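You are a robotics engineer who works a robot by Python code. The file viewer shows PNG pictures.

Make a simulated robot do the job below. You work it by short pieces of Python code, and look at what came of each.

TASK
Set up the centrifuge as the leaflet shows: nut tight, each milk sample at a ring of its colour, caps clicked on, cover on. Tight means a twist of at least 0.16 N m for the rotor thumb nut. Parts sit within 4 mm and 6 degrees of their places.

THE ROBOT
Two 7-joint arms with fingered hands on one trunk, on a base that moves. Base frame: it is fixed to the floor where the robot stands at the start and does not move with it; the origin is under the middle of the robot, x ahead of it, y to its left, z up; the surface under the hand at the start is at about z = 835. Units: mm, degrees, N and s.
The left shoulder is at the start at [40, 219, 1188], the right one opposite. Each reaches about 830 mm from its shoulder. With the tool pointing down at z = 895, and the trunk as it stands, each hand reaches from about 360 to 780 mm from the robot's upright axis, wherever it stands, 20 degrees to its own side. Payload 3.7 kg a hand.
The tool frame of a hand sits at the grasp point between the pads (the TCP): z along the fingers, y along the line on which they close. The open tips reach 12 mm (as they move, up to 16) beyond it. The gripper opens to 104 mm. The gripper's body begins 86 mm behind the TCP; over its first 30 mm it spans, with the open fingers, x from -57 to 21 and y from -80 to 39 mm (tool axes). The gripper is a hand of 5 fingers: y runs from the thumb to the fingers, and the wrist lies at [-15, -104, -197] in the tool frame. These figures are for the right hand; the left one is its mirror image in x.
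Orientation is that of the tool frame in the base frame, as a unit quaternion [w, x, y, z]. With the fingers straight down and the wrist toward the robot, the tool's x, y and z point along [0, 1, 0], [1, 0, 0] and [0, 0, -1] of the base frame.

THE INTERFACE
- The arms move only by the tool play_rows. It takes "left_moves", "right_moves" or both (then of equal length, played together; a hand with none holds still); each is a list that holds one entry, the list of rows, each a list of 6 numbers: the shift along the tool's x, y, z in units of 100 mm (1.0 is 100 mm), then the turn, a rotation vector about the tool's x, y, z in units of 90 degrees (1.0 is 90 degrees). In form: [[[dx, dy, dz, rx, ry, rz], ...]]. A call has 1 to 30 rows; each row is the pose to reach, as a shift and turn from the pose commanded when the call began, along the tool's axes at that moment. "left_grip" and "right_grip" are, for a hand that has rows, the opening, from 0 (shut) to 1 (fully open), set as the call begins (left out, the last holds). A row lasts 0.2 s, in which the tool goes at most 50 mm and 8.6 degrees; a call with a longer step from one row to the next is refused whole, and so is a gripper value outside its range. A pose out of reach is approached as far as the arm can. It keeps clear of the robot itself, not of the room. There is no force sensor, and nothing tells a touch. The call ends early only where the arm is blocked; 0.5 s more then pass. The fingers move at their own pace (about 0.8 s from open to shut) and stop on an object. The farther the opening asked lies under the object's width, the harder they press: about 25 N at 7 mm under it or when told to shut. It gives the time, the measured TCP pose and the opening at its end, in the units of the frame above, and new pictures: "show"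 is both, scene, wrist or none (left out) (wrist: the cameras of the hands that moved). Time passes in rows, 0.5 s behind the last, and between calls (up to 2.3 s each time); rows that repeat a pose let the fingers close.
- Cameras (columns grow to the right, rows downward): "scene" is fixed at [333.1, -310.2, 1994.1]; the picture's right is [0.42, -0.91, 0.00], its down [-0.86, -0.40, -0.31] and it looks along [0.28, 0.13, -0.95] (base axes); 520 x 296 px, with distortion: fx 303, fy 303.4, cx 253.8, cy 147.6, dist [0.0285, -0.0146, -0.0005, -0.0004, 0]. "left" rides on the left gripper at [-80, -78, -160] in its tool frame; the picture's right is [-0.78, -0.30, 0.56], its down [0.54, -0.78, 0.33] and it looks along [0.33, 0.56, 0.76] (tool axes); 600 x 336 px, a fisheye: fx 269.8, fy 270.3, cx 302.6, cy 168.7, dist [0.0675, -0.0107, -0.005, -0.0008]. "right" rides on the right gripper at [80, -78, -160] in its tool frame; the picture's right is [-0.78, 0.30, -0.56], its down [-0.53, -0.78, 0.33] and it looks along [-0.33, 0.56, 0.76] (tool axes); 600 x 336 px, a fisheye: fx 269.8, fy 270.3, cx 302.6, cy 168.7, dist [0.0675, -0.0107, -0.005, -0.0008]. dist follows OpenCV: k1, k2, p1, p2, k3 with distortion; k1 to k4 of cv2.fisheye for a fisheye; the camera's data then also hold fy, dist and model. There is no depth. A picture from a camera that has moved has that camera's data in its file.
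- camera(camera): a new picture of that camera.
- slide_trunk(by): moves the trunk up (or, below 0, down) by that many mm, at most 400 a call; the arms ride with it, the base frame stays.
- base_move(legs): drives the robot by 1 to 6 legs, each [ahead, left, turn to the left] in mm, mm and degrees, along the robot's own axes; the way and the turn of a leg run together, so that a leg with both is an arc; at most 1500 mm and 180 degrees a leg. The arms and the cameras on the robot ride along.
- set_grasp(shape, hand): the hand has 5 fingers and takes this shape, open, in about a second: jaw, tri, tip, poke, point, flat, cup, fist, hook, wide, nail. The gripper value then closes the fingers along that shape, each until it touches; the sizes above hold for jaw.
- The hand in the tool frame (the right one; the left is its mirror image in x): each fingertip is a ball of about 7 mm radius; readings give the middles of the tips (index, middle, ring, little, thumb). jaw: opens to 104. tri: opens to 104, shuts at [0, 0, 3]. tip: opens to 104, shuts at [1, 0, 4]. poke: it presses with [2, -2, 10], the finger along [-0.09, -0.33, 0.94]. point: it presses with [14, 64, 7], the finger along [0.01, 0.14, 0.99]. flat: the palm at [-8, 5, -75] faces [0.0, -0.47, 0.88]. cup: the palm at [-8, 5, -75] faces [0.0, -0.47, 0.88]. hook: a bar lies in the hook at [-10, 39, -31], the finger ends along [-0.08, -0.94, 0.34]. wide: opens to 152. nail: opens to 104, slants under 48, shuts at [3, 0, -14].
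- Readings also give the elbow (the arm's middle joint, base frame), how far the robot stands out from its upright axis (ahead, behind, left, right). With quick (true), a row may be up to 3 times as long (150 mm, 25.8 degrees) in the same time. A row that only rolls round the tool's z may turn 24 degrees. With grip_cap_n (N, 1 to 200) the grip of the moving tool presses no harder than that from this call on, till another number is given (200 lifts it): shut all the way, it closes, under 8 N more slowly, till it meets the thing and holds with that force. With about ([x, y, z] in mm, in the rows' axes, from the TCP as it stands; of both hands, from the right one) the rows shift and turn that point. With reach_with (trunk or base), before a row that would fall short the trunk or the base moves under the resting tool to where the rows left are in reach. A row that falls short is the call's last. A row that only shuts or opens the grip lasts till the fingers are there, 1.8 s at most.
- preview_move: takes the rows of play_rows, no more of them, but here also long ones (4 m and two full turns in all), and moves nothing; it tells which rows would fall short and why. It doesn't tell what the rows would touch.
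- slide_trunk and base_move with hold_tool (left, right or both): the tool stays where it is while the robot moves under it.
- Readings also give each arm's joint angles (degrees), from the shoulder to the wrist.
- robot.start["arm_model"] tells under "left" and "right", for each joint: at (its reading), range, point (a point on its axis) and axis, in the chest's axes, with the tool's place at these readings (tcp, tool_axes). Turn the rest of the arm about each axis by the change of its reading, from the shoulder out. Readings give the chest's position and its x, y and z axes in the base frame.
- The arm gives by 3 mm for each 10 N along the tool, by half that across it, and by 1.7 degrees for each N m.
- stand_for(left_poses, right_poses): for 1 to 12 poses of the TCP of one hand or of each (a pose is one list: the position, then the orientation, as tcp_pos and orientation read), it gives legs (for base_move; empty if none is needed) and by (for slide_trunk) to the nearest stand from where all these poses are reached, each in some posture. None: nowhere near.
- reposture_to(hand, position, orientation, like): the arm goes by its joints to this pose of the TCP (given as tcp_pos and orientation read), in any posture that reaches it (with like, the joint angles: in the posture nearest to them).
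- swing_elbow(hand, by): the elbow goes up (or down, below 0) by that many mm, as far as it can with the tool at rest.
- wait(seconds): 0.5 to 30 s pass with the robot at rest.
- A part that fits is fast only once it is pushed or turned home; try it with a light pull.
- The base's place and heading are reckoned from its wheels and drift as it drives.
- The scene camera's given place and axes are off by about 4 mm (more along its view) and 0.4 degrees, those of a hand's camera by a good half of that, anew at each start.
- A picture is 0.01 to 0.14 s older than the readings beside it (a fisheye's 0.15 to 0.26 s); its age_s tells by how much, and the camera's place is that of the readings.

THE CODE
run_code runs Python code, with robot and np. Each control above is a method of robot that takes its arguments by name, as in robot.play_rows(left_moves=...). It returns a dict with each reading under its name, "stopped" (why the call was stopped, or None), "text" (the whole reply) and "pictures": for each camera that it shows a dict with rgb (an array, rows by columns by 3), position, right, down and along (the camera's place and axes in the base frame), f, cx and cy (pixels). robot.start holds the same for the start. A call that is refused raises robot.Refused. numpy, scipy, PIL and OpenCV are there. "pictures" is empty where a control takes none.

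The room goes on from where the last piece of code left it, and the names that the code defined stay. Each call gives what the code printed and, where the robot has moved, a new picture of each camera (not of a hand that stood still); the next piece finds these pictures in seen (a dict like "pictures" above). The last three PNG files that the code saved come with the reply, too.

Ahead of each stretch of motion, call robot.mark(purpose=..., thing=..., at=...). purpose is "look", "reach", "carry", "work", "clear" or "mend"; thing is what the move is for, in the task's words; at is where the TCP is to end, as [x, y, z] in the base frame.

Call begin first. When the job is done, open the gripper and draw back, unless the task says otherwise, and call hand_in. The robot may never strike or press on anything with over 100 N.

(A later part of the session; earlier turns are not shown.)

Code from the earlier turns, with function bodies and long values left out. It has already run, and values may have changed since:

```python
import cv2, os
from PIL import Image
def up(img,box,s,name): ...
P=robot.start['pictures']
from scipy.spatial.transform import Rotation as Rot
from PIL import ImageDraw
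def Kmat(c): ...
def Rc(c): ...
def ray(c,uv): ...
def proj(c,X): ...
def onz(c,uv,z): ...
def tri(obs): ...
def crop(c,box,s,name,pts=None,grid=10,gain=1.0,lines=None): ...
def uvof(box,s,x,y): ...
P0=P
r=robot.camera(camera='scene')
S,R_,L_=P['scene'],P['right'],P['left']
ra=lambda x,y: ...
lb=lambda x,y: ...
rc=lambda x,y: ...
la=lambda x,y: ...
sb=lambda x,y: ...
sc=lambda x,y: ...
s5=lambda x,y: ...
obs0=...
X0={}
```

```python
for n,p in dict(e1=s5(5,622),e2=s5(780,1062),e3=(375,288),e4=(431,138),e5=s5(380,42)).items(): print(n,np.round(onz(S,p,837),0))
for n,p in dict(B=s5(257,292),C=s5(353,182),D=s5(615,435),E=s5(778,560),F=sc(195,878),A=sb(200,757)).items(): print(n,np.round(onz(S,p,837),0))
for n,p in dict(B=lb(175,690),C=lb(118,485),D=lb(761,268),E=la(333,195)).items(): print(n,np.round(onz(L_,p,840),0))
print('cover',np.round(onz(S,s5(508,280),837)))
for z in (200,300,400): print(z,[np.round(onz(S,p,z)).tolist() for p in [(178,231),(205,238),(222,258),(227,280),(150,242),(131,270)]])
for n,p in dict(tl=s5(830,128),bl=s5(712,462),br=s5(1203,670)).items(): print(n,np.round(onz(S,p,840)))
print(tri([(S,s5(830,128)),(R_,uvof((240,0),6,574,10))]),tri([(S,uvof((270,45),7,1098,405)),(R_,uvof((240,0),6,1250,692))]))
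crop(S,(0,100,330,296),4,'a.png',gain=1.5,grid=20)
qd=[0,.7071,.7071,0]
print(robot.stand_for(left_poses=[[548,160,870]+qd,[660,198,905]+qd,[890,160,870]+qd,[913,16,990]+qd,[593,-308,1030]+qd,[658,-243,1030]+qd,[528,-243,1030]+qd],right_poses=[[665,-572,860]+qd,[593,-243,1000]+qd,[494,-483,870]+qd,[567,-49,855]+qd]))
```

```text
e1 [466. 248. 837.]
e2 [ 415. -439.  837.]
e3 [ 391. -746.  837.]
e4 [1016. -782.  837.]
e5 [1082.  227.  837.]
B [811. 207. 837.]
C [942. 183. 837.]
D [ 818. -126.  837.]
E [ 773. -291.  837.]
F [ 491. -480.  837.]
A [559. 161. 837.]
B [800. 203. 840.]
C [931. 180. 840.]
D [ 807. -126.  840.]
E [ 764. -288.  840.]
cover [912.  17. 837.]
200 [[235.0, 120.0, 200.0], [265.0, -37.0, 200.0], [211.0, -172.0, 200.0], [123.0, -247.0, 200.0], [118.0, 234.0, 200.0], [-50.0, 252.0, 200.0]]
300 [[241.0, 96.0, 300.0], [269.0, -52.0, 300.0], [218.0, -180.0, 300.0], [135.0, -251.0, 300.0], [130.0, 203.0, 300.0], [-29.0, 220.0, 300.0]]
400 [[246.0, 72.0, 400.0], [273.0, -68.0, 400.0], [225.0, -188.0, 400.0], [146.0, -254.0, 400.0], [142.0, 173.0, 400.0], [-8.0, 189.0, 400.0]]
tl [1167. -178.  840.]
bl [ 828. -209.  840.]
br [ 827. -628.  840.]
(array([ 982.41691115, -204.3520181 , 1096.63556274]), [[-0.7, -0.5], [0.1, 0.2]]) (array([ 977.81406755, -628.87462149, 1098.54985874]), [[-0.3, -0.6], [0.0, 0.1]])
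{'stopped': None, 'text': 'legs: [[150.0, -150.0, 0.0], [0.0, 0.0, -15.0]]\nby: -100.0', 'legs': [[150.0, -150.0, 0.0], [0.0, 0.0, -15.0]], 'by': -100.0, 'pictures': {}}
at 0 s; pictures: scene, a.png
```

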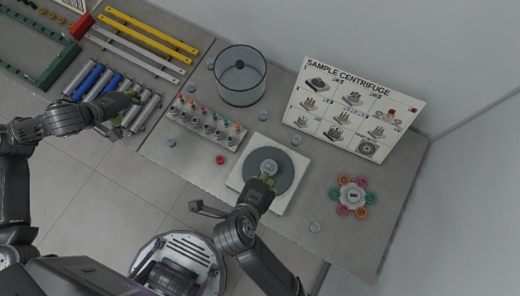

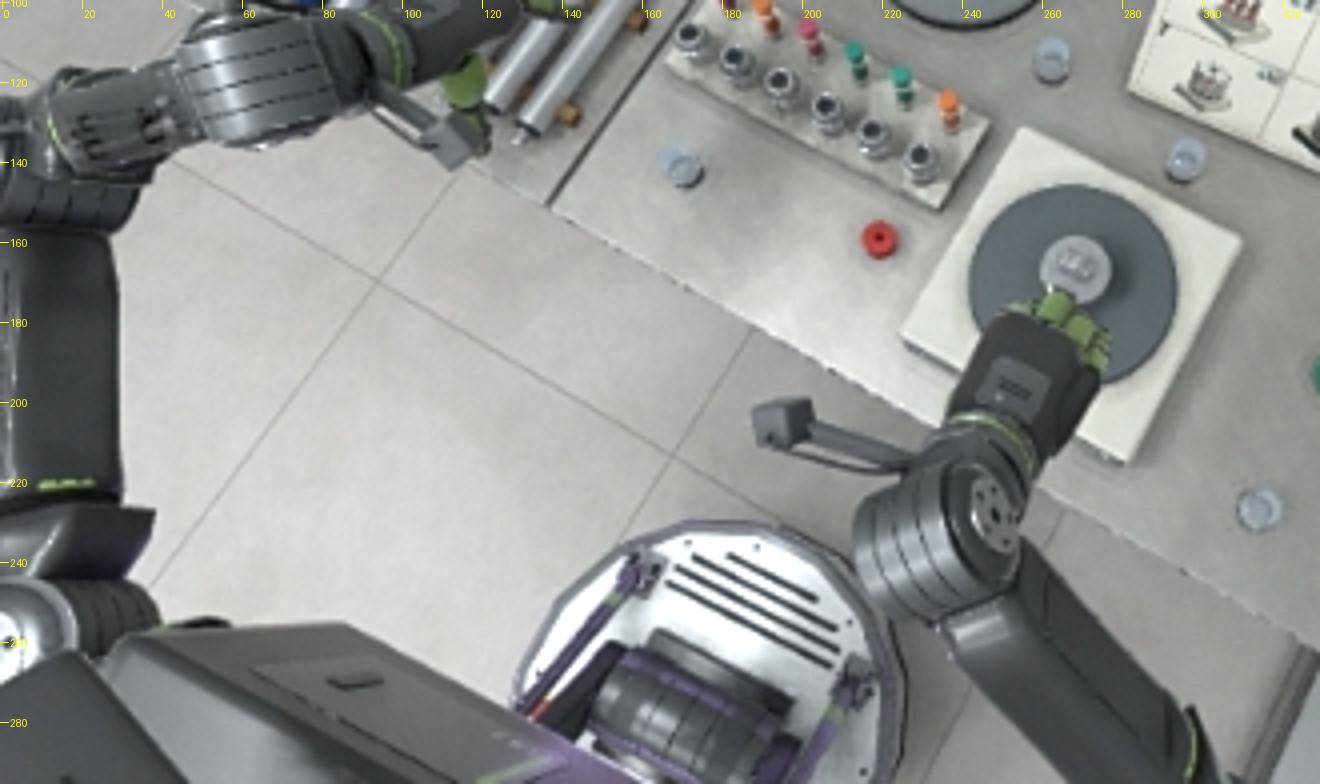

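```python
from scipy.optimize import least_squares
AM=robot.start['arm_model']
def fk(h,q):
    m=AM[h]; R=np.eye(3); t=np.zeros(3); pts=[]
    for i in range(7):
        a=np.array(m['axis'][i]);a=a/np.linalg.norm(a); p=np.array(m['point'][i])
        pts.append(R@p+t)
        Ri=Rot.from_rotvec(a*np.radians(q[i]-m['at'][i])).as_matrix()
        t=t+R@(p-Ri@p); R=R@Ri
    return R@np.array(m['tcp'])+t, R@np.array(m['tool_axes']).T, pts
RD=np.array([[0,1,0],[1,0,0],[0,0,-1.]]).T
def Ryaw(y,pitch=0): return Rot.from_euler('z',y,degrees=True).as_matrix()@Rot.from_euler('y',-pitch,degrees=True).as_matrix()@RD
def ik(h,p,Rt,stand=(0,0,0,1188),q0=None):
    Rb=Rot.from_euler('z',stand[2],degrees=True).as_matrix()
    pl=Rb.T@(np.array(p,float)-[stand[0],stand[1],stand[3]]); Rl=Rb.T@Rt
    m=AM[h]; rg=np.array(m['range']); q0=np.array(m['at'] if q0 is None else q0)
    def f(q):
        a,b,_=fk(h,q); return np.r_[a-pl,200*Rot.from_matrix(b@Rl.T).as_rotvec(),0.01*(q-q0)]
    s=least_squares(f,np.clip(q0,rg[:,0]+4,rg[:,1]-4),bounds=(rg[:,0]+3,rg[:,1]-3),max_nfev=60)
    return s.x,np.linalg.norm(s.fun[:6])
tests=[('right',(665,-572,858),0),('right',(593,-243,1030),-20),('right',(593,-243,990),-50),('right',(593,-243,990),70),('right',(567,-49,850),30),('right',(491,-480,865),0),('right',(764,-288,865),0),('right',(806,-126,865),20),
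('left',(550,160,865),0),('left',(660,198,905),0),('left',(642,-60,905),-20),('left',(930,180,865),0),('left',(912,16,990),-10),('left',(593,-308,1080),-30),('left',(658,-243,1080),-30),('left',(528,-243,1080),-30),('left',(593,-243,1200),-30)]
for st in [(150,-100,0,1188),(190,-100,0,1120),(200,-80,-4,1150)]:
    print(st)
    for h,p,y in tests:
        q,e=ik(h,p,Ryaw(y),st); print('  ',h,p,y,np.round(q).astype(int),round(e,1), np.round(fk(h,q)[2][3]+[st[0],st[1],st[3]]))
```

```text
(150, -100, 0, 1188)
   right (665, -572, 858) 0 [  50   73  -64   84 -109   40 -165] 0.0 [ 277. -617. 1126.]
   right (593, -243, 1030) -20 [  78   38  -69  125 -128  112  -88] 0.0 [ 445. -499. 1144.]
   right (593, -243, 990) -50 [  94   30  -94  116 -115  112  -49] 0.0 [ 470. -462. 1206.]
   right (593, -243, 990) 70 [ 131   43 -144  122  -93   19 -169] 45.0 [ 380. -525. 1334.]
   right (567, -49, 850) 30 [  57   19  -82  109 -152   76 -122] 0.0 [ 445. -404. 1024.]
   right (491, -480, 865) 0 [  60   97  -92  130 -145   38 -119] 0.0 [ 168. -636. 1199.]
   right (764, -288, 865) 0 [  62   35  -69   81 -140   64 -132] 0.0 [ 429. -485. 1067.]
   right (806, -126, 865) 20 [  68   10  -72   55 -131   55 -153] 0.0 [ 483. -357. 1078.]
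   left (550, 160, 865) 0 [ 50  71 -75 130  31 -65  70] 0.0 [ 283.  414. 1116.]
   left (660, 198, 905) 0 [ 57  63 -66 108  48 -63  49] 0.0 [ 325.  395. 1111.]
   left (642, -60, 905) -20 [ 63  30 -73 107  39 -76  54] 0.0 [ 443.  261. 1064.]
   left (930, 180, 865) 0 [ 75   9 -56   8  58 -37  -3] 33.6 [ 496.  155. 1120.]
   left (912, 16, 990) -10 [ 88  -3 -64   8  63 -52   0] 12.3 [ 503.   84. 1186.]
   left (593, -308, 1080) -30 [ 88 -12 -71  80  53 -89  56] 0.0 [ 494.   35. 1185.]
   left (658, -243, 1080) -30 [ 88  -2 -70  79  57 -84  46] 0.0 [ 504.   91. 1184.]
   left (528, -243, 1080) -30 [ 86  -2 -70 105  55 -99  67] 0.0 [ 503.   90. 1172.]
   left (593, -243, 1200) -30 [100  -5 -60  82  64 -98  50] 0.0 [ 496.   76. 1251.]
(190, -100, 0, 1120)
   right (665, -572, 858) 0 [  60   84  -69   97 -105   45 -162] 0.0 [ 274. -632. 1102.]
   right (593, -243, 1030) -20 [  98   40  -75  129 -109  112  -79] 0.0 [ 479. -508. 1164.]
   right (593, -243, 990) -50 [109  31 -97 123 -99 112 -44] 0.0 [ 495. -464. 1212.]
   right (593, -243, 990) 70 [  98   58  -85  127  -90   63 -169] 46.0 [ 411. -576. 1149.]
   right (567, -49, 850) 30 [  71   19  -87  121 -142   83 -110] 0.0 [ 517. -405. 1021.]
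   right (491, -480, 865) 0 [  74  111  -93  141 -127   44 -135] 0.0 [ 135. -622. 1146.]
   right (764, -288, 865) 0 [  65   41  -66   96 -136   75 -128] 0.0 [ 459. -514. 1024.]
   right (806, -126, 865) 20 [  71   17  -71   75 -131   67 -144] 0.0 [ 522. -396. 1029.]
   left (550, 160, 865) 0 [ 74  79 -88 141  44 -69  71] 7.4 [ 304.  427. 1099.]
   left (660, 198, 905) 0 [ 64  70 -63 120  56 -71  50] 0.0 [ 342.  412. 1074.]
   left (642, -60, 905) -20 [ 68  31 -69 118  45 -88  58] 0.0 [ 492.  267. 1024.]
   left (930, 180, 865) 0 [ 79  17 -60  23  59 -53   4] 0.0 [ 532.  195. 1071.]
   left (912, 16, 990) -10 [ 88   9 -62  36  57 -69  15] 0.0 [ 544.  149. 1122.]
   left (593, -308, 1080) -30 [ 98 -13 -69  82  62 -94  61] 0.0 [ 528.   31. 1173.]
   left (658, -243, 1080) -30 [ 93  -3 -64  83  60 -93  49] 0.0 [ 542.   84. 1149.]
   left (528, -243, 1080) -30 [  97   -4  -65  106   66 -103   73] 0.0 [ 539.   78. 1168.]
   left (593, -243, 1200) -30 [ 108   -7  -56   79   70 -104   52] 0.0 [ 520.   64. 1231.]
(200, -80, -4, 1150)
   right (665, -572, 858) 0 [  54   78  -66   92 -105   43 -167] 0.0 [ 310. -605. 1109.]
   right (593, -243, 1030) -20 [  90   39  -72  131 -116  112  -83] 0.0 [ 494. -485. 1156.]
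   right (593, -243, 990) -50 [ 103   31  -96  124 -106  112  -45] 0.0 [ 514. -443. 1211.]
   right (593, -243, 990) 70 [ 136   47 -139  130  -90   26 -169] 50.2 [ 405. -521. 1303.]
   right (567, -49, 850) 30 [  63   19  -86  121 -148   82 -116] 0.0 [ 510. -385. 1013.]
   right (491, -480, 865) 0 [  68  105  -94  135 -132   38 -134] 0.0 [ 176. -610. 1174.]
   right (764, -288, 865) 0 [  63   39  -68   94 -138   70 -131] 0.0 [ 472. -482. 1040.]
   right (806, -126, 865) 20 [  69   15  -72   73 -132   63 -147] 0.0 [ 530. -364. 1044.]
   left (550, 160, 865) 0 [  78   80 -101  141   38  -66   78] 21.2 [ 311.  448. 1131.]
   left (660, 198, 905) 0 [ 61  76 -68 125  50 -67  59] 0.0 [ 325.  443. 1111.]
   left (642, -60, 905) -20 [ 65  33 -72 121  40 -88  64] 0.0 [ 490.  295. 1038.]
   left (930, 180, 865) 0 [ 72  28 -63  43  55 -55  18] 0.0 [ 514.  274. 1069.]
   left (912, 16, 990) -10 [ 83  17 -64  51  54 -70  25] 0.0 [ 544.  217. 1122.]
   left (593, -308, 1080) -30 [ 94 -12 -70  85  58 -95  65] 0.0 [ 542.   56. 1181.]
   left (658, -243, 1080) -30 [ 90  -1 -66  88  57 -94  54] 0.0 [ 554.  116. 1159.]
   left (528, -243, 1080) -30 [  93   -5  -68  108   62 -106   77] 0.0 [ 551.   95. 1174.]
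   left (593, -243, 1200) -30 [ 106   -5  -59   86   70 -104   59] 0.0 [ 536.   96. 1249.]
at 0 s; pictures: none, as the robot has not moved
```

```python
tests=[('right',(665,-572,858),-10),('right',(593,-243,1030),-30),('right',(593,-243,1030),0),('right',(593,-243,990),-70),('right',(593,-243,990),-50),('right',(593,-243,990),30),('right',(593,-243,990),50),('right',(567,-49,850),30),('right',(491,-480,865),0),('right',(764,-288,865),0),('right',(806,-126,865),20),
('left',(550,160,865),-30),('left',(567,-49,850),-20),('left',(593,-243,990),0),('left',(593,-243,990),20),('left',(593,-243,990),-100),('left',(660,198,905),-20),('left',(642,-60,905),-20),('left',(930,180,865),0),('left',(912,16,990),-10),('left',(593,-308,1080),-30),('left',(658,-243,1080),-30),('left',(528,-243,1080),-30),('left',(593,-243,1200),-30)]
for st in [(140,-100,-12,1188),(150,-90,-15,1160)]:
    print(st)
    for h,p,y in tests:
        q,e=ik(h,p,Ryaw(y),st); print('  ',h,p,y,np.round(q).astype(int),round(e,1))
def Rq(q): return Rot.from_quat([q[1],q[2],q[3],q[0]]).as_matrix()
for h in ('left','right'):
    Rt=Rq(robot.start[h+'_orientation']); c=P[h]
    print(h,Rt.T@(c['position']-np.array(robot.start[h+'_tcp_pos'])),Rt.T@Rc(c))
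```

```text
(140, -100, -12, 1188)
   right (665, -572, 858) -10 [  58   50  -62   74 -123   51 -158] 0.0
   right (593, -243, 1030) -30 [  81   20  -73  110 -132  112  -87] 0.0
   right (593, -243, 1030) 0 [  76   28  -67  114 -129   95 -117] 0.0
   right (593, -243, 990) -70 [  96   10  -97   94 -108  112  -42] 0.0
   right (593, -243, 990) -50 [  88   16  -88  103 -124  112  -61] 0.0
   right (593, -243, 990) 30 [  69   35  -64  111 -119   75 -152] 0.0
   right (593, -243, 990) 50 [ 104   37 -109  107  -90   41 -169] 9.8
   right (567, -49, 850) 30 [  59    6  -84   97 -147   70 -130] 0.0
   right (491, -480, 865) 0 [  50   77  -72  121 -135   48 -134] 0.0
   right (764, -288, 865) 0 [  68   15  -74   62 -136   58 -141] 0.0
   right (806, -126, 865) 20 [  79  -15 -104   23  -90   39 -169] 5.9
   left (550, 160, 865) -30 [ 59  94 -90 129  48 -33  37] 0.0
   left (567, -49, 850) -20 [ 50  49 -76 127  25 -78  70] 0.0
   left (593, -243, 990) 0 [  76    6  -75   99   39 -109   90] 0.0
   left (593, -243, 990) 20 [  86    1  -86   91   52 -112  114] 0.0
   left (593, -243, 990) -100 [ 67  14 -56  86  81 -81 -27] 0.0
   left (660, 198, 905) -20 [ 61  85 -76 110  67 -42  26] 0.0
   left (642, -60, 905) -20 [ 59  45 -70 116  38 -77  59] 0.0
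   left (930, 180, 865) 0 [ 75  23 -56   8  64 -41  -7] 8.7
   left (912, 16, 990) -10 [ 82  22 -62  36  56 -62  14] 0.0
   left (593, -308, 1080) -30 [ 86   2 -69  89  52 -94  61] 0.0
   left (658, -243, 1080) -30 [ 84  12 -66  89  54 -90  50] 0.0
   left (528, -243, 1080) -30 [  84   10  -67  113   55 -104   72] 0.0
   left (593, -243, 1200) -30 [  98    8  -59   91   64 -104   56] 0.0
(150, -90, -15, 1160)
   right (665, -572, 858) -10 [  61   48  -61   74 -121   55 -161] 0.0
   right (593, -243, 1030) -30 [  86   19  -73  109 -127  112  -88] 0.0
   right (593, -243, 1030) 0 [  80   26  -66  113 -125   96 -119] 0.0
   right (593, -243, 990) -70 [ 100    8  -97   94 -105  112  -44] 0.0
   right (593, -243, 990) -50 [  92   14  -87  103 -120  112  -63] 0.0
   right (593, -243, 990) 30 [  72   32  -62  110 -116   78 -154] 0.0
   right (593, -243, 990) 50 [ 102   37 -101  107  -90   47 -169] 15.4
   right (567, -49, 850) 30 [  62    5  -83  101 -144   73 -131] 0.0
   right (491, -480, 865) 0 [  53   76  -70  122 -128   51 -140] 0.0
   right (764, -288, 865) 0 [  70   14  -72   64 -134   61 -143] 0.0
   right (806, -126, 865) 20 [  82  -15 -103   26  -91   42 -169] 3.2
   left (550, 160, 865) -30 [ 65 101 -92 135  50 -35  38] 0.0
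   left (567, -49, 850) -20 [ 52  51 -75 133  27 -84  73] 0.0
   left (593, -243, 990) 0 [  80    7  -75  101   45 -112   94] 0.0
   left (593, -243, 990) 20 [  93    2  -88   92   61 -112  118] 0.0
   left (593, -243, 990) -100 [ 69  17 -55  90  81 -83 -21] 0.0
   left (660, 198, 905) -20 [ 67  92 -79 116  68 -45  28] 0.0
   left (642, -60, 905) -20 [ 61  48 -68 121  41 -83  63] 0.0
   left (930, 180, 865) 0 [ 71  36 -59  33  59 -51  10] 0.0
   left (912, 16, 990) -10 [ 82  29 -61  48  55 -68  21] 0.0
   left (593, -308, 1080) -30 [ 89   2 -67  90  54 -98  63] 0.0
   left (658, -243, 1080) -30 [ 87  14 -64  91  56 -94  53] 0.0
   left (528, -243, 1080) -30 [  88   10  -65  113   59 -108   74] 0.0
   left (593, -243, 1200) -30 [ 101    9  -58   90   66 -107   57] 0.0
left [ -79.5         -77.1483485  -158.38239272] [[-0.77600404  0.53459001  0.33471071]
 [-0.29495184 -0.77664887  0.55661471]
 [ 0.55751335  0.33321172  0.76036097]]
right [  79.8  -77.7 -160.6] [[-0.77691569 -0.53476661 -0.3323051 ]
 [ 0.29646532 -0.77634972  0.55622785]
 [-0.55543706  0.33362521  0.76169803]]
at 0 s; pictures: none, as the robot has not moved
```

```python
LOG=[]   # every picture with its readings
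ST={}
def keep(r,tag):
    for k in r:
        if k not in('pictures','text'): ST[k]=r[k]
    for n,c in r.get('pictures',{}).items():
        c=dict(c); c['cam']=n; c['tag']=tag; c['epoch']=EPOCH
        if n in('left','right'): c['tcp']=np.array(ST[n+'_tcp_pos']); c['q']=np.array(ST[n+'_orientation'])
        LOG.append(c)
EPOCH=0
keep(robot.start,'start')
def snap(tag,cams=('scene','left','right')):
    out={}
    for n in cams:
        keep(robot.camera(camera=n),tag); out[n]=LOG[-1]
    return out
robot.mark(purpose='reach',thing='rotor',at=[665,-572,860])
r=robot.base_move(legs=[[160,-75,-14]]); EPOCH=1
print(r['text']); r['pictures']={}; keep(r,'base')
P1=snap('base')
for h in ('left','right'):
    c=P1[h];Rt=Rq(c['q']); print(h,Rt.T@(c['position']-c['tcp']))
```

```text
t: 2.2
left_tcp_pos: [681.0, -44.5, 1169.2]
left_orientation: [-0.002, 0.786, 0.618, -0.002]
left_width: 103.8
left_shape: jaw
left_fingertips: [[-5.8, 57.7, 3.0], [10.3, 58.9, 4.2], [28.1, 59.6, 0.1], [43.0, 56.9, -19.4], [0.5, -59.5, 1.9]]
left_joint angles: [89.9, 39.1, -53.9, 106.4, 65.1, -106.7, 54.6]
left_elbow: [539.2, 231.0, 1199.0]
right_tcp_pos: [524.0, -438.1, 1182.5]
right_orientation: [-0.001, 0.786, 0.618, 0.0]
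right_width: 103.6
right_shape: jaw
right_fingertips: [[6.0, 57.9, 3.7], [-10.9, 59.1, 3.3], [-27.7, 59.2, 0.3], [-43.5, 56.9, -19.6], [0.3, -58.9, 2.2]]
right_joint angles: [89.8, 55.1, -47.8, 117.0, -104.1, 107.8, -128.0]
right_elbow: [270.8, -605.1, 1202.6]
trunk travel left (down, up): [-425.0, 46.0]
robot x, y, heading: [154.8, -93.7, -13.5]
stands out: [577.0, 325.0, 483.0, 549.0]
chest position: [157.5, -95.1, 1188.0]
chest axes: [[0.9719, -0.2353, -0.0029], [0.2353, 0.9719, 0.0007], [0.0027, -0.0014, 1.0]]
left [ -80.9147096   -76.87293024 -158.81631644]
right [  79.29776248  -76.26026101 -159.98236608]
at 2 s; pictures: scene, right, left
```

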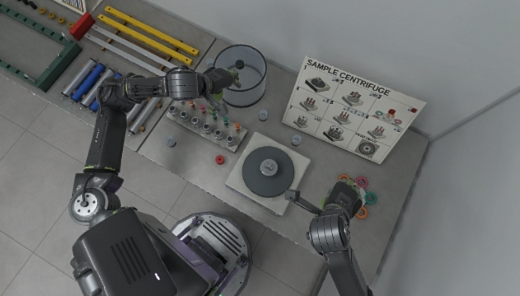

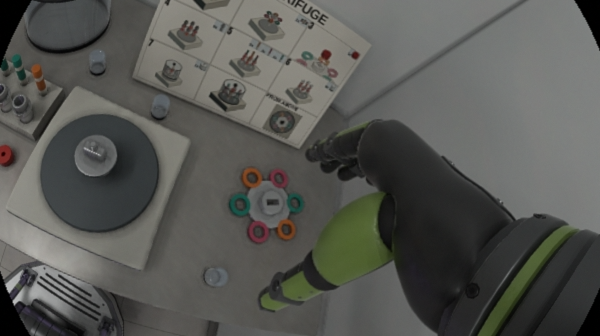

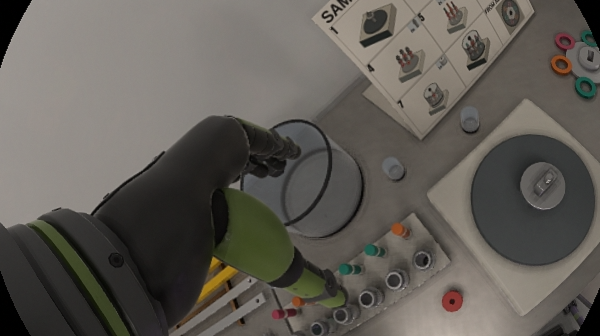

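```python
def warp(c,o,ex,ey,W,H,mmpp,gain=1.4):
    u,v=np.meshgrid(np.arange(W),np.arange(H))
    X=np.array(o,float)+u.reshape(-1,1)*mmpp*np.array(ex)+v.reshape(-1,1)*mmpp*np.array(ey)
    uv=proj(c,X).astype(np.float32)
    a=cv2.remap(c['rgb'],uv[:,0].reshape(H,W),uv[:,1].reshape(H,W),cv2.INTER_CUBIC)
    return np.clip(a*float(gain),0,255).astype(np.uint8)
def topv(c,cen,half,px=600,gain=1.4):
    # view on plane z: up = +x, left = +y
    m=2*half/px
    return warp(c,[cen[0]+half-m/2,cen[1]+half-m/2,cen[2]],[0,-1,0],[-1,0,0],px,px,m,gain)
def save(a,name): Image.fromarray(a).save(name)
ey=np.array([828-982,0,840-1097.]);ey/=np.linalg.norm(ey)
save(warp(P1['right'],[985,-195,1102],[0,-1,0],ey,1350,950,1/3),'a.png')
crop(P1['right'],(220,155,320,255),10,'b.png',gain=1.5)
save(np.vstack([np.hstack([topv(c,(592,-242,978),45,430) for c in (P1['left'],P1['right'],P1['scene'])]),np.hstack([topv(c,(592,-242,978),45,430) for c in (P0['left'],P0['right'],P0['scene'])])]),'c.png')
```

```text
at 2 s; pictures: a.png, b.png, c.png
```

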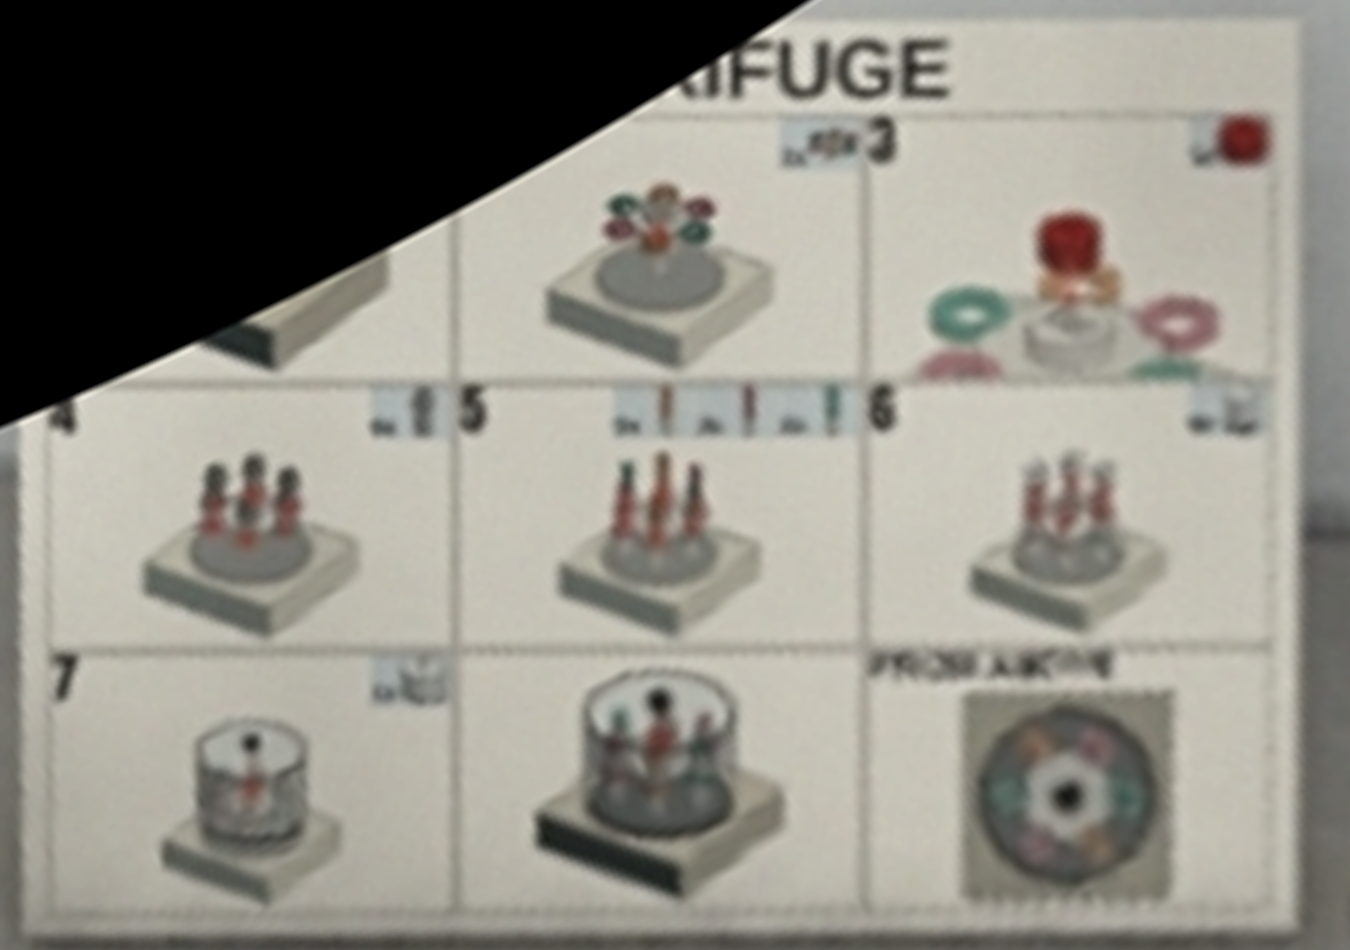

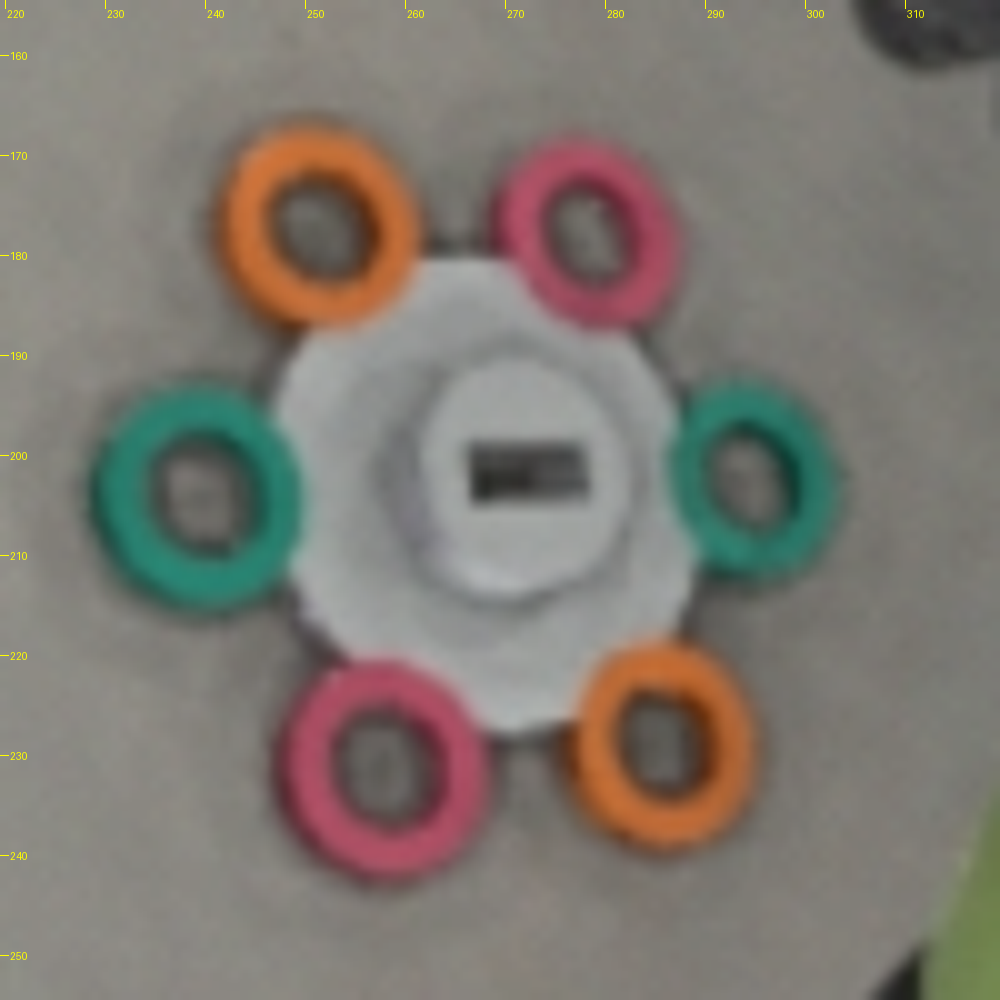

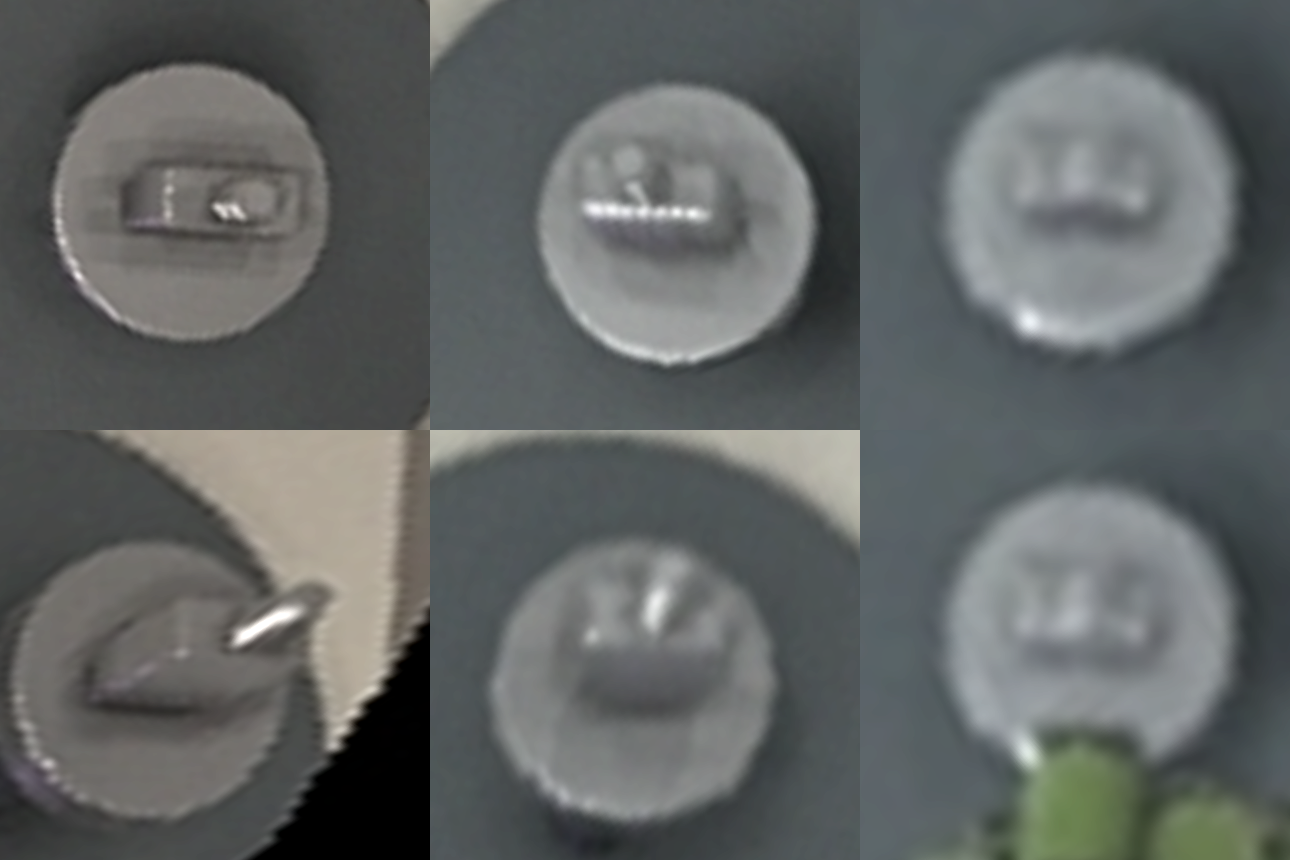

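```python
crop(P1['left'],(420,15,600,325),4,'a.png',gain=1.5)
crop(P1['right'],(0,40,200,280),5,'b.png',gain=1.5)
crop(P1['left'],(260,200,480,336),6,'c.png',gain=1.5)
rb=lambda x,y:uvof((220,155),10,x,y)
for n,p,ps in [('o1',(320,228),(618,213)),('p1',(588,233),(863,238)),('g1',(752,480),(987,465)),('o2',(660,745),(858,667)),('p2',(385,768),(605,635)),('g2',(198,496),(487,405)),('hub',(528,473),(754,423))]:
    print(n,np.round(onz(P1['right'],rb(*p),845 if n!='hub' else 860),1))
```

```text
o1 [ 701.9 -517.6  845. ]
p1 [ 723.3 -580.   845. ]
g1 [ 679.2 -630.3  845. ]
o2 [ 613.8 -615.9  845. ]
p2 [ 593.4 -553.9  845. ]
g2 [ 636.9 -503.6  845. ]
hub [ 658.2 -568.   860. ]
at 2 s; pictures: a.png, b.png, c.png
```

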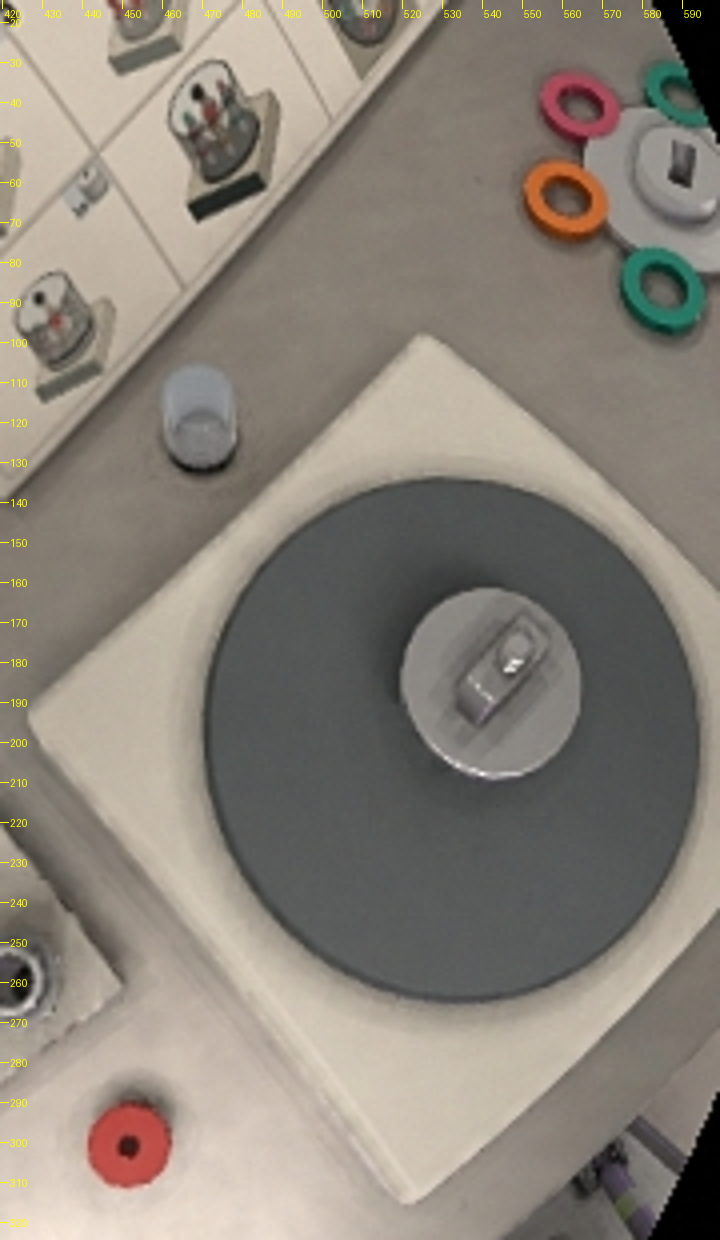

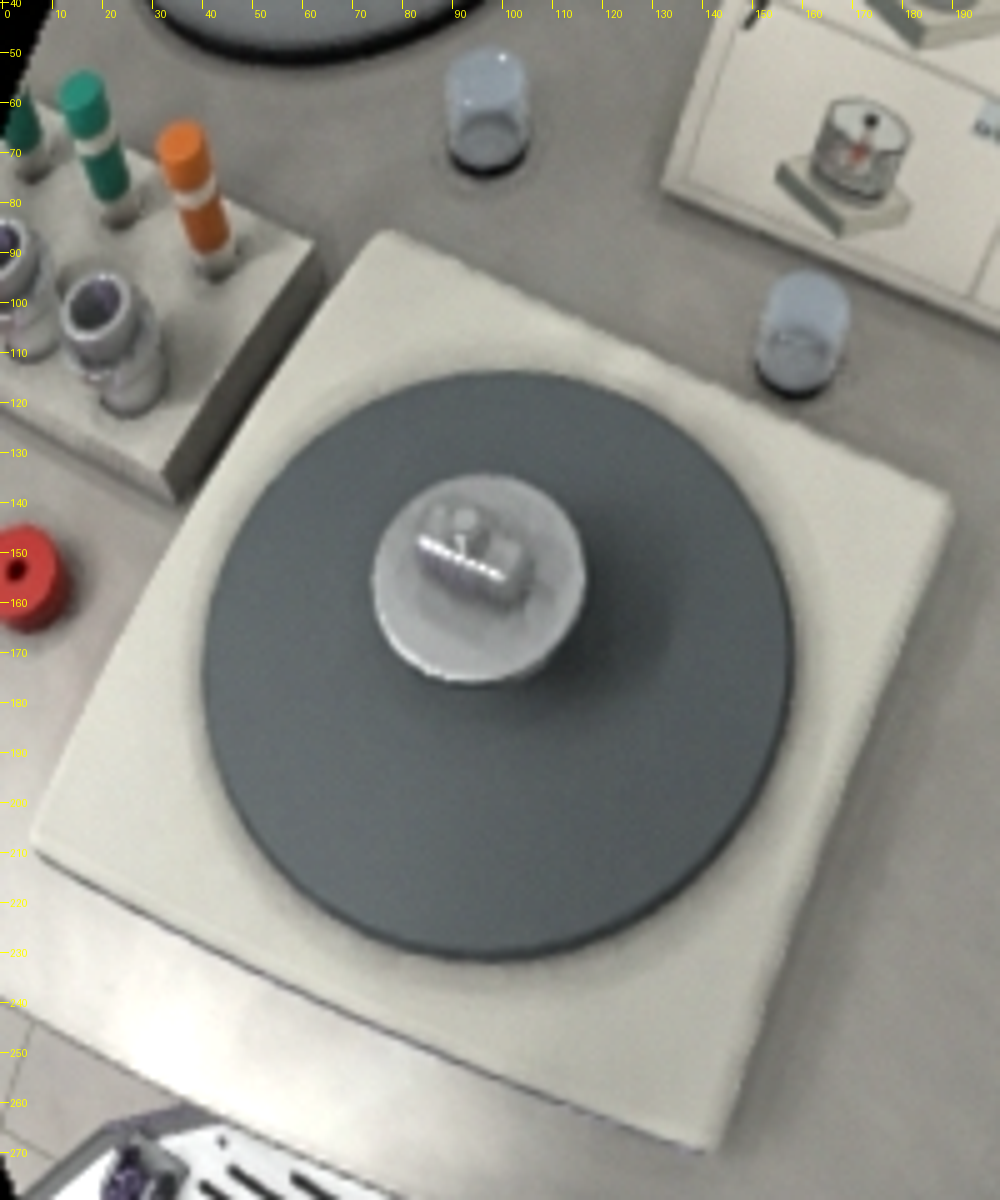

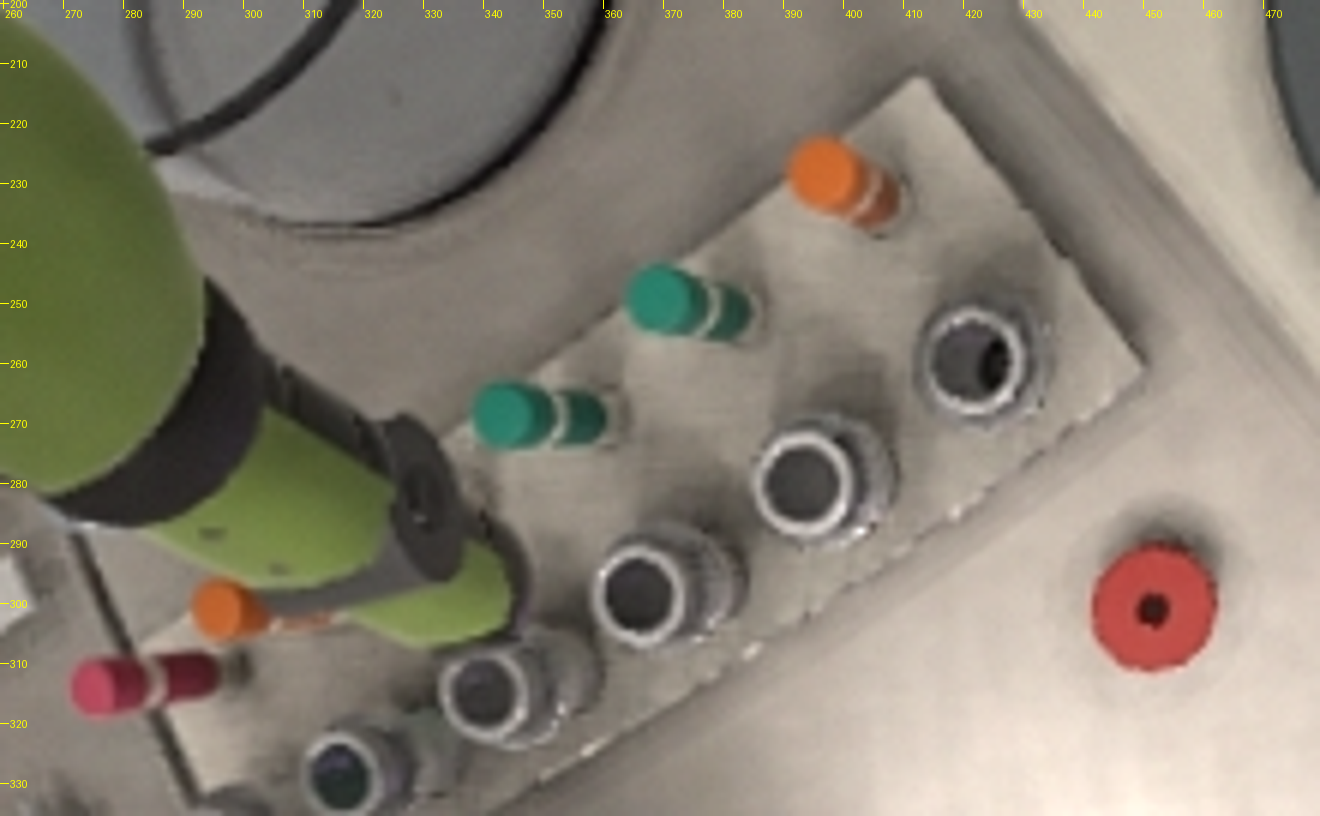

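```python
from scipy.sparse import lil_matrix
for i,c in enumerate(LOG): c['id']=i
print([(c['id'],c['cam'],c['tag']) for c in LOG])
cS0=[c for c in LOG if c['tag']=='start' and c['cam']=='scene'][0]; cR0=[c for c in LOG if c['tag']=='start' and c['cam']=='right'][0]; cL0=[c for c in LOG if c['tag']=='start' and c['cam']=='left'][0]
OBS=[]  # (picture id, name, uv, sigma)
def add(c,d,sig=0.35):
    for k,uv in d.items():
        OBS[:]=[o for o in OBS if not(o[0]==c['id'] and o[1]==k)]
        OBS.append((c['id'],k,np.array(uv,float),sig))
for k,v in obs0.items():
    if k in('knob','studtop'): continue
    for c,u in zip((cS0,cR0,cL0),v):
        if u is not None: add(c,{k:u},0.6 if k[:4] in('rack','base','capA') else 0.3)
add(cS0,{n:sc(*p) for n,p in dict(o1=(618,213),p1=(863,238),g1=(987,465),o2=(858,667),p2=(605,635),g2=(487,405),hub=(754,423)).items()},0.3)
add(P1['right'],{n:rb(*p) for n,p in dict(o1=(320,228),p1=(588,233),g1=(752,480),o2=(660,745),p2=(385,768),g2=(198,496),hub=(528,473)).items()},0.3)
f=lambda x,y:uvof((420,15),4,x,y)
add(P1['left'],dict(p1=f(580,106),o1=f(566,199),g2=f(662,290),hub=f(683,164),flange=f(491,682)))
add(P1['left'],dict(baseBR=f(423,330),baseBL=f(24,716),baseFL=f(410,1207)),0.7)
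f=lambda x,y:uvof((260,200),6,x,y)
add(P1['left'],dict(nut=f(1153,609),b6=f(972,361),b5=f(803,484),b4=f(638,594),b3=f(484,694),b2=f(342,777),s6=f(824,174),s5=f(659,299),s4=f(505,414),s2=f(220,610),s1=f(98,688)),0.3)
add(P1['left'],dict(rackBR=f(920,74),rackFR=f(1146,366)),0.6)
f=lambda x,y:uvof((0,40),5,x,y)
add(P1['right'],dict(nut=f(16,570),b6=f(95,304),s6=f(182,143),s5=f(82,91),flange=f(479,577)),0.35)
add(P1['right'],dict(rackBR=f(316,241),rackFR=f(161,471),baseBL=f(384,227),baseBR=f(955,502),baseFL=f(30,845)),0.7)
CAL={'left':np.zeros(6),'right':np.zeros(6),'scene':np.zeros(6),'ep':{0:np.zeros(3)},'pic':{},'X':{}}
REF=1
def fix(c,cal=None,pic=True):
    cal=cal or CAL
    p=np.array(c['position'],float);R=Rc(c); d=cal[c['cam']]
    p=p+R@d[:3]; R=R@Rot.from_rotvec(np.radians(d[3:])).as_matrix()
    if c['cam']!='scene':
        if pic and c.get('id') in cal['pic']:
            e=cal['pic'][c['id']]; E=Rot.from_rotvec(np.radians(e[3:])).as_matrix(); p=c['tcp']+E@(p-c['tcp'])+e[:3]; R=E@R
        if c['epoch'] in cal['ep']:
            e=cal['ep'][c['epoch']]; E=Rot.from_euler('z',e[2],degrees=True).as_matrix(); p=E@p+[e[0],e[1],0]; R=E@R
    o=dict(c); o.update(position=p,right=R[:,0],down=R[:,1],along=R[:,2]); return o
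def BA(verbose=True,sp=0.6,sr=0.1):
    names=sorted({o[1] for o in OBS if sum(q[1]==o[1] for q in OBS)>1}); ob=[o for o in OBS if o[1] in names]
    pics=sorted({o[0] for o in ob}); hp=[i for i in pics if LOG[i]['cam']!='scene']; eps=sorted(CAL['ep'])
    x0=np.r_[CAL['left'],CAL['right'],CAL['scene'],np.concatenate([CAL['ep'][e] for e in eps]),np.concatenate([CAL['pic'].get(i,np.zeros(6)) for i in hp]),np.concatenate([tri([(fix(LOG[o[0]]),o[2]) for o in ob if o[1]==n])[0] for n in names])]
    sg=np.r_[[2]*3,[.25]*3,[2]*3,[.25]*3,[4,4,7],[.4]*3,[4,4,.5]*len(eps),([sp]*3+[sr]*3)*len(hp)]
    def un(x):
        k=18+3*len(eps); k2=k+6*len(hp)
        return {'left':x[:6],'right':x[6:12],'scene':x[12:18],'ep':{e:x[18+3*j:21+3*j] for j,e in enumerate(eps)},'pic':{i:x[k+6*j:k+6*j+6] for j,i in enumerate(hp)},'X':{n:x[k2+3*j:k2+3*j+3] for j,n in enumerate(names)}}
    G={i:[o for o in ob if o[0]==i] for i in pics}
    def f(x):
        cal=un(x); r=[]
        for i in pics:
            g=G[i]; e=(proj(fix(LOG[i],cal),np.array([cal['X'][o[1]] for o in g]))-np.array([o[2] for o in g]))/np.array([o[3] for o in g])[:,None]
            r.append(e.ravel())
        return np.r_[np.concatenate(r),x[:len(sg)]/sg]
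    s=least_squares(f,x0,loss='soft_l1',f_scale=2,x_scale='jac',max_nfev=25)
    CAL.update(un(s.x)); sd=un(np.sqrt(np.diag(np.linalg.inv(s.jac.T@s.jac))))
    if verbose:
        for k in('left','right','scene'): print(k,np.round(CAL[k],2),np.round(sd[k],2))
        print('ep',CAL['ep'],'cost',s.cost,len(s.fun))
        for i in pics:
            c=fix(LOG[i]); bad=[(o[1],np.round(proj(c,CAL['X'][o[1]])-o[2],1).tolist()) for o in G[i] if np.abs(proj(c,CAL['X'][o[1]])-o[2]).max()>2*o[3]]
            print(i,LOG[i]['cam'],LOG[i]['tag'],np.round(CAL['pic'].get(i,0),2),bad)
    return sd
np.set_printoptions(suppress=True,linewidth=170,precision=2)
sd=BA()
for n,X in CAL['X'].items(): print(n,np.round(X,1),np.round(sd['X'][n],1))
```

```text
[(0, 'scene', 'start'), (1, 'right', 'start'), (2, 'left', 'start'), (3, 'scene', 'base'), (4, 'left', 'base'), (5, 'right', 'base')]
left [-0.04  0.28  0.52  0.08 -0.03 -0.07] [1.7  1.62 1.62 0.17 0.2  0.16]
right [ 0.44 -0.11 -0.3  -0.12  0.05  0.1 ] [1.61 1.67 1.53 0.19 0.17 0.17]
scene [ 0.16  1.34 -0.68 -0.1  -0.14 -0.3 ] [3.22 3.46 5.21 0.19 0.17 0.17]
ep {0: array([ 0.82, -2.01,  0.27])} cost 20.93119710235059 265
0 scene start 0 []
1 right start [ 0.21 -0.35 -0.31 -0.07  0.02 -0.05] []
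2 left start [-0.19  0.3   0.42  0.   -0.02  0.02] []
4 left base [ 0.13 -0.31 -0.47 -0.01  0.   -0.02] []
5 right base [-0.12  0.37  0.36  0.06 -0.03  0.03] []
b1 [665.  200.9 912.3] [2.8 3.8 4.5]
b2 [661.6 149.5 911. ] [2.5 3.4 4.1]
b3 [657.   95.9 913.7] [2.4 3.  4. ]
b4 [653.7  43.7 913.7] [2.4 2.7 3.9]
b5 [649.8  -8.4 914. ] [2.3 2.4 3.8]
b6 [646.2 -60.5 913.9] [2.2 2.2 3.8]
baseBL [ 721.9 -133.2  896. ] [2.8 2.2 4.3]
baseBR [ 706.2 -370.6  895.3] [2.8 2.4 4.4]
baseFL [ 486.9 -117.5  894.7] [2.  2.1 4.1]
capA_bot [550.9 161.5 835.7] [2.7 3.7 5.8]
capA_top [553.  162.1 875.3] [2.6 3.7 5.3]
flange [ 596.3 -243.6  958.9] [2.  1.8 3.4]
g1 [ 679.6 -632.3  842.3] [3.4 4.4 6.7]
g2 [ 637.8 -505.1  841.4] [2.6 3.1 5.2]
hub [ 658.  -568.4  859.9] [2.7 3.5 5.1]
nut [569.7 -49.5 854.7] [2.2 2.3 4.2]
o1 [ 702.6 -518.8  842.9] [2.9 3.2 5.2]
o2 [ 614.4 -618.9  840.1] [3.  4.4 7. ]
p1 [ 723.8 -581.5  843.4] [3.2 3.7 5.3]
p2 [ 592.9 -554.5  844. ] [3.  4.1 8.2]
rackBR [724.9 -96.3 861.3] [2.9 2.3 4.6]
rackFL [644.2 233.  859. ] [3.5 4.7 6.6]
rackFR [620.6 -89.5 861.1] [2.3 2.2 4.4]
s1 [720.6 196.2 930.9] [2.9 3.8 4.1]
s2 [716.6 144.  932.1] [2.8 3.4 4. ]
s3 [713.4  92.  931.2] [2.8 3.  4. ]
s4 [709.8  39.8 931.7] [2.6 2.7 3.8]
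s5 [706.4 -12.2 931.7] [2.5 2.5 3.7]
s6 [702.4 -64.3 932.2] [2.4 2.2 3.7]
at 2 s; pictures: none, as the robot has not moved
```

```python
from scipy.interpolate import CubicSpline, PchipInterpolator
from scipy.spatial.transform import Slerp
CMD={'left':[np.array([681.3,-44.3,1169.0]),Ryaw(-13.65)],'right':[np.array([524.0,-438.0,1183.0]),Ryaw(-13.65)]}
HIST=[]
def yawof(R): return np.degrees(np.arctan2(R[1,1],R[0,1]))
def plan(h,wps,v=38,w=7.0,n=None,ease=True):
    """wps: list of (pos, R or yaw or None); smooth path through them -> list of poses"""
    p0,R0=CMD[h]; ps=[p0];Rs=[R0]
    for p,R in wps:
        ps.append(np.array(p,float)); Rs.append(Rs[-1] if R is None else (Ryaw(R) if np.isscalar(R) else R))
    ps=np.array(ps); rots=Rot.from_matrix(np.array(Rs))
    seg=[max(np.linalg.norm(ps[i+1]-ps[i])/v,np.degrees((rots[i+1]*rots[i].inv()).magnitude())/w,1e-3) for i in range(len(ps)-1)]
    t=np.r_[0,np.cumsum(seg)]; cs=PchipInterpolator(t,ps); sl=Slerp(t,rots)
    tt=np.linspace(0,t[-1],400); pp=cs(tt); rr=sl(tt)
    ds=np.maximum(np.linalg.norm(np.diff(pp,axis=0),axis=1)/v,np.degrees((rr[1:]*rr[:-1].inv()).magnitude())/w)+1e-9
    s=np.r_[0,np.cumsum(ds)]
    N=n or max(1,int(np.ceil(s[-1]+(1.2 if ease and s[-1]>1 else 0))))
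    vel=np.ones(N)
    if ease and N>=3: vel[0]=.55; vel[-1]=.35
    if ease and N>=5: vel[-2]=.8
    u=np.cumsum(vel)/vel.sum()*s[-1]; ti=np.clip(np.interp(u,s,tt),0,t[-1])
    return [(cs(x),sl([x])[0].as_matrix()) for x in ti]
def torows(h,poses):
    p0,R0=CMD[h]
    return [np.r_[R0.T@(p-p0)/100,Rot.from_matrix(R0.T@R).as_rotvec()/(np.pi/2)].round(6).tolist() for p,R in poses]
def play(tag,left=None,right=None,lg=None,rg=None,cap=None,cams=None,quiet=False,**kw):
    N=max(len(left or []),len(right or [])); a={}; PP={}
    for h,ps,g in(('left',left,lg),('right',right,rg)):
        if ps is None and g is not None: ps=[tuple(CMD[h])]
        if ps is None: continue
        N=max(N,1); ps=list(ps)+[ps[-1]]*(N-len(ps)); PP[h]=ps; a[h+'_moves']=[torows(h,ps)]
        if g is not None: a[h+'_grip']=float(g)
    if cap is not None: a['grip_cap_n']=cap
    r=robot.play_rows(**a,**kw); r['pictures']={}; keep(r,tag)
    for h,ps in PP.items():
        CMD[h]=[ps[-1][0].copy(),ps[-1][1].copy()]
        e=np.array(r[h+'_tcp_pos'])-CMD[h][0]; er=np.degrees(Rot.from_matrix(Rq(r[h+'_orientation'])@CMD[h][1].T).as_rotvec())
        HIST.append((h,tag,CMD[h][0].copy(),e,er,r[h+'_joint angles'],r['chest position']))
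        if not quiet: print(tag,h,'t',r['t'],'cmd',CMD[h][0].round(1),'yaw',round(yawof(CMD[h][1]),1),'err',e.round(1),er.round(1),'w',r[h+'_width'],'q',np.round(r[h+'_joint angles']).astype(int))
    if r['stopped']: print('STOPPED',r['stopped'],r['text'])
    global LAST; LAST=r
    if cams: return shot(tag,cams)
def shot(tag,cams=('scene','left','right')):
    o=snap(tag,cams)
    for i,c in enumerate(LOG): c['id']=i
    for n,c in o.items():
        if n!='scene': c['cmd']=[CMD[n][0].copy(),CMD[n][1].copy()]
    return o
def prev(h,poses):
    print(robot.preview_move(**{h+'_moves':[torows(h,poses)]})['text'])
ps=plan('right',[((655,-566,990),-7),((658,-568,915),-5)])
prev('right',ps+[(np.array([658,-568,857.]),Ryaw(-5)),(np.array([650,-500,1030.]),Ryaw(-15)),(np.array([596,-243,1030.]),Ryaw(-27)),(np.array([596,-243,975.]),Ryaw(-27))])
robot.mark(purpose='reach',thing='rotor',at=[658,-568,858])
r=robot.set_grasp(shape='tri',hand='right'); keep(r,'tri'); print(r['right_fingertips'],r['right_width'],r['right_tcp_pos'])
P2=play('pre rotor',right=ps,rg=0.66,cams=('scene','right'))
print(ST['right_fingertips'])
```

```text
every row is in reach
right fingertips at the last pose, as now bent (base frame): [[649.0, -263.0, 973.0], [642.0, -278.0, 972.0], [634.0, -293.0, 976.0], [625.0, -306.0, 995.0], [542.0, -215.0, 974.0]]
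[[8.4, 57.8, 2.3], [-8.9, 59.2, 3.8], [-25.0, -7.0, -53.1], [-37.4, -9.0, -55.8], [0.3, -58.9, 2.2]] 102.1 [523.7, -436.5, 1183.7]
pre rotor right t 6.4 cmd [ 658. -568.  915.] yaw -5.0 err [-2.1  1.3  0.5] [ 0.   0.3 -0.1] w 67.1 q [  61   54  -60   82 -117   58 -164]
[[8.7, 41.4, 3.9], [-8.1, 41.7, 4.3], [-24.5, -7.1, -55.3], [-37.1, -8.4, -62.7], [0.1, -42.2, 2.7]]
at 6 s; pictures: scene, right
```

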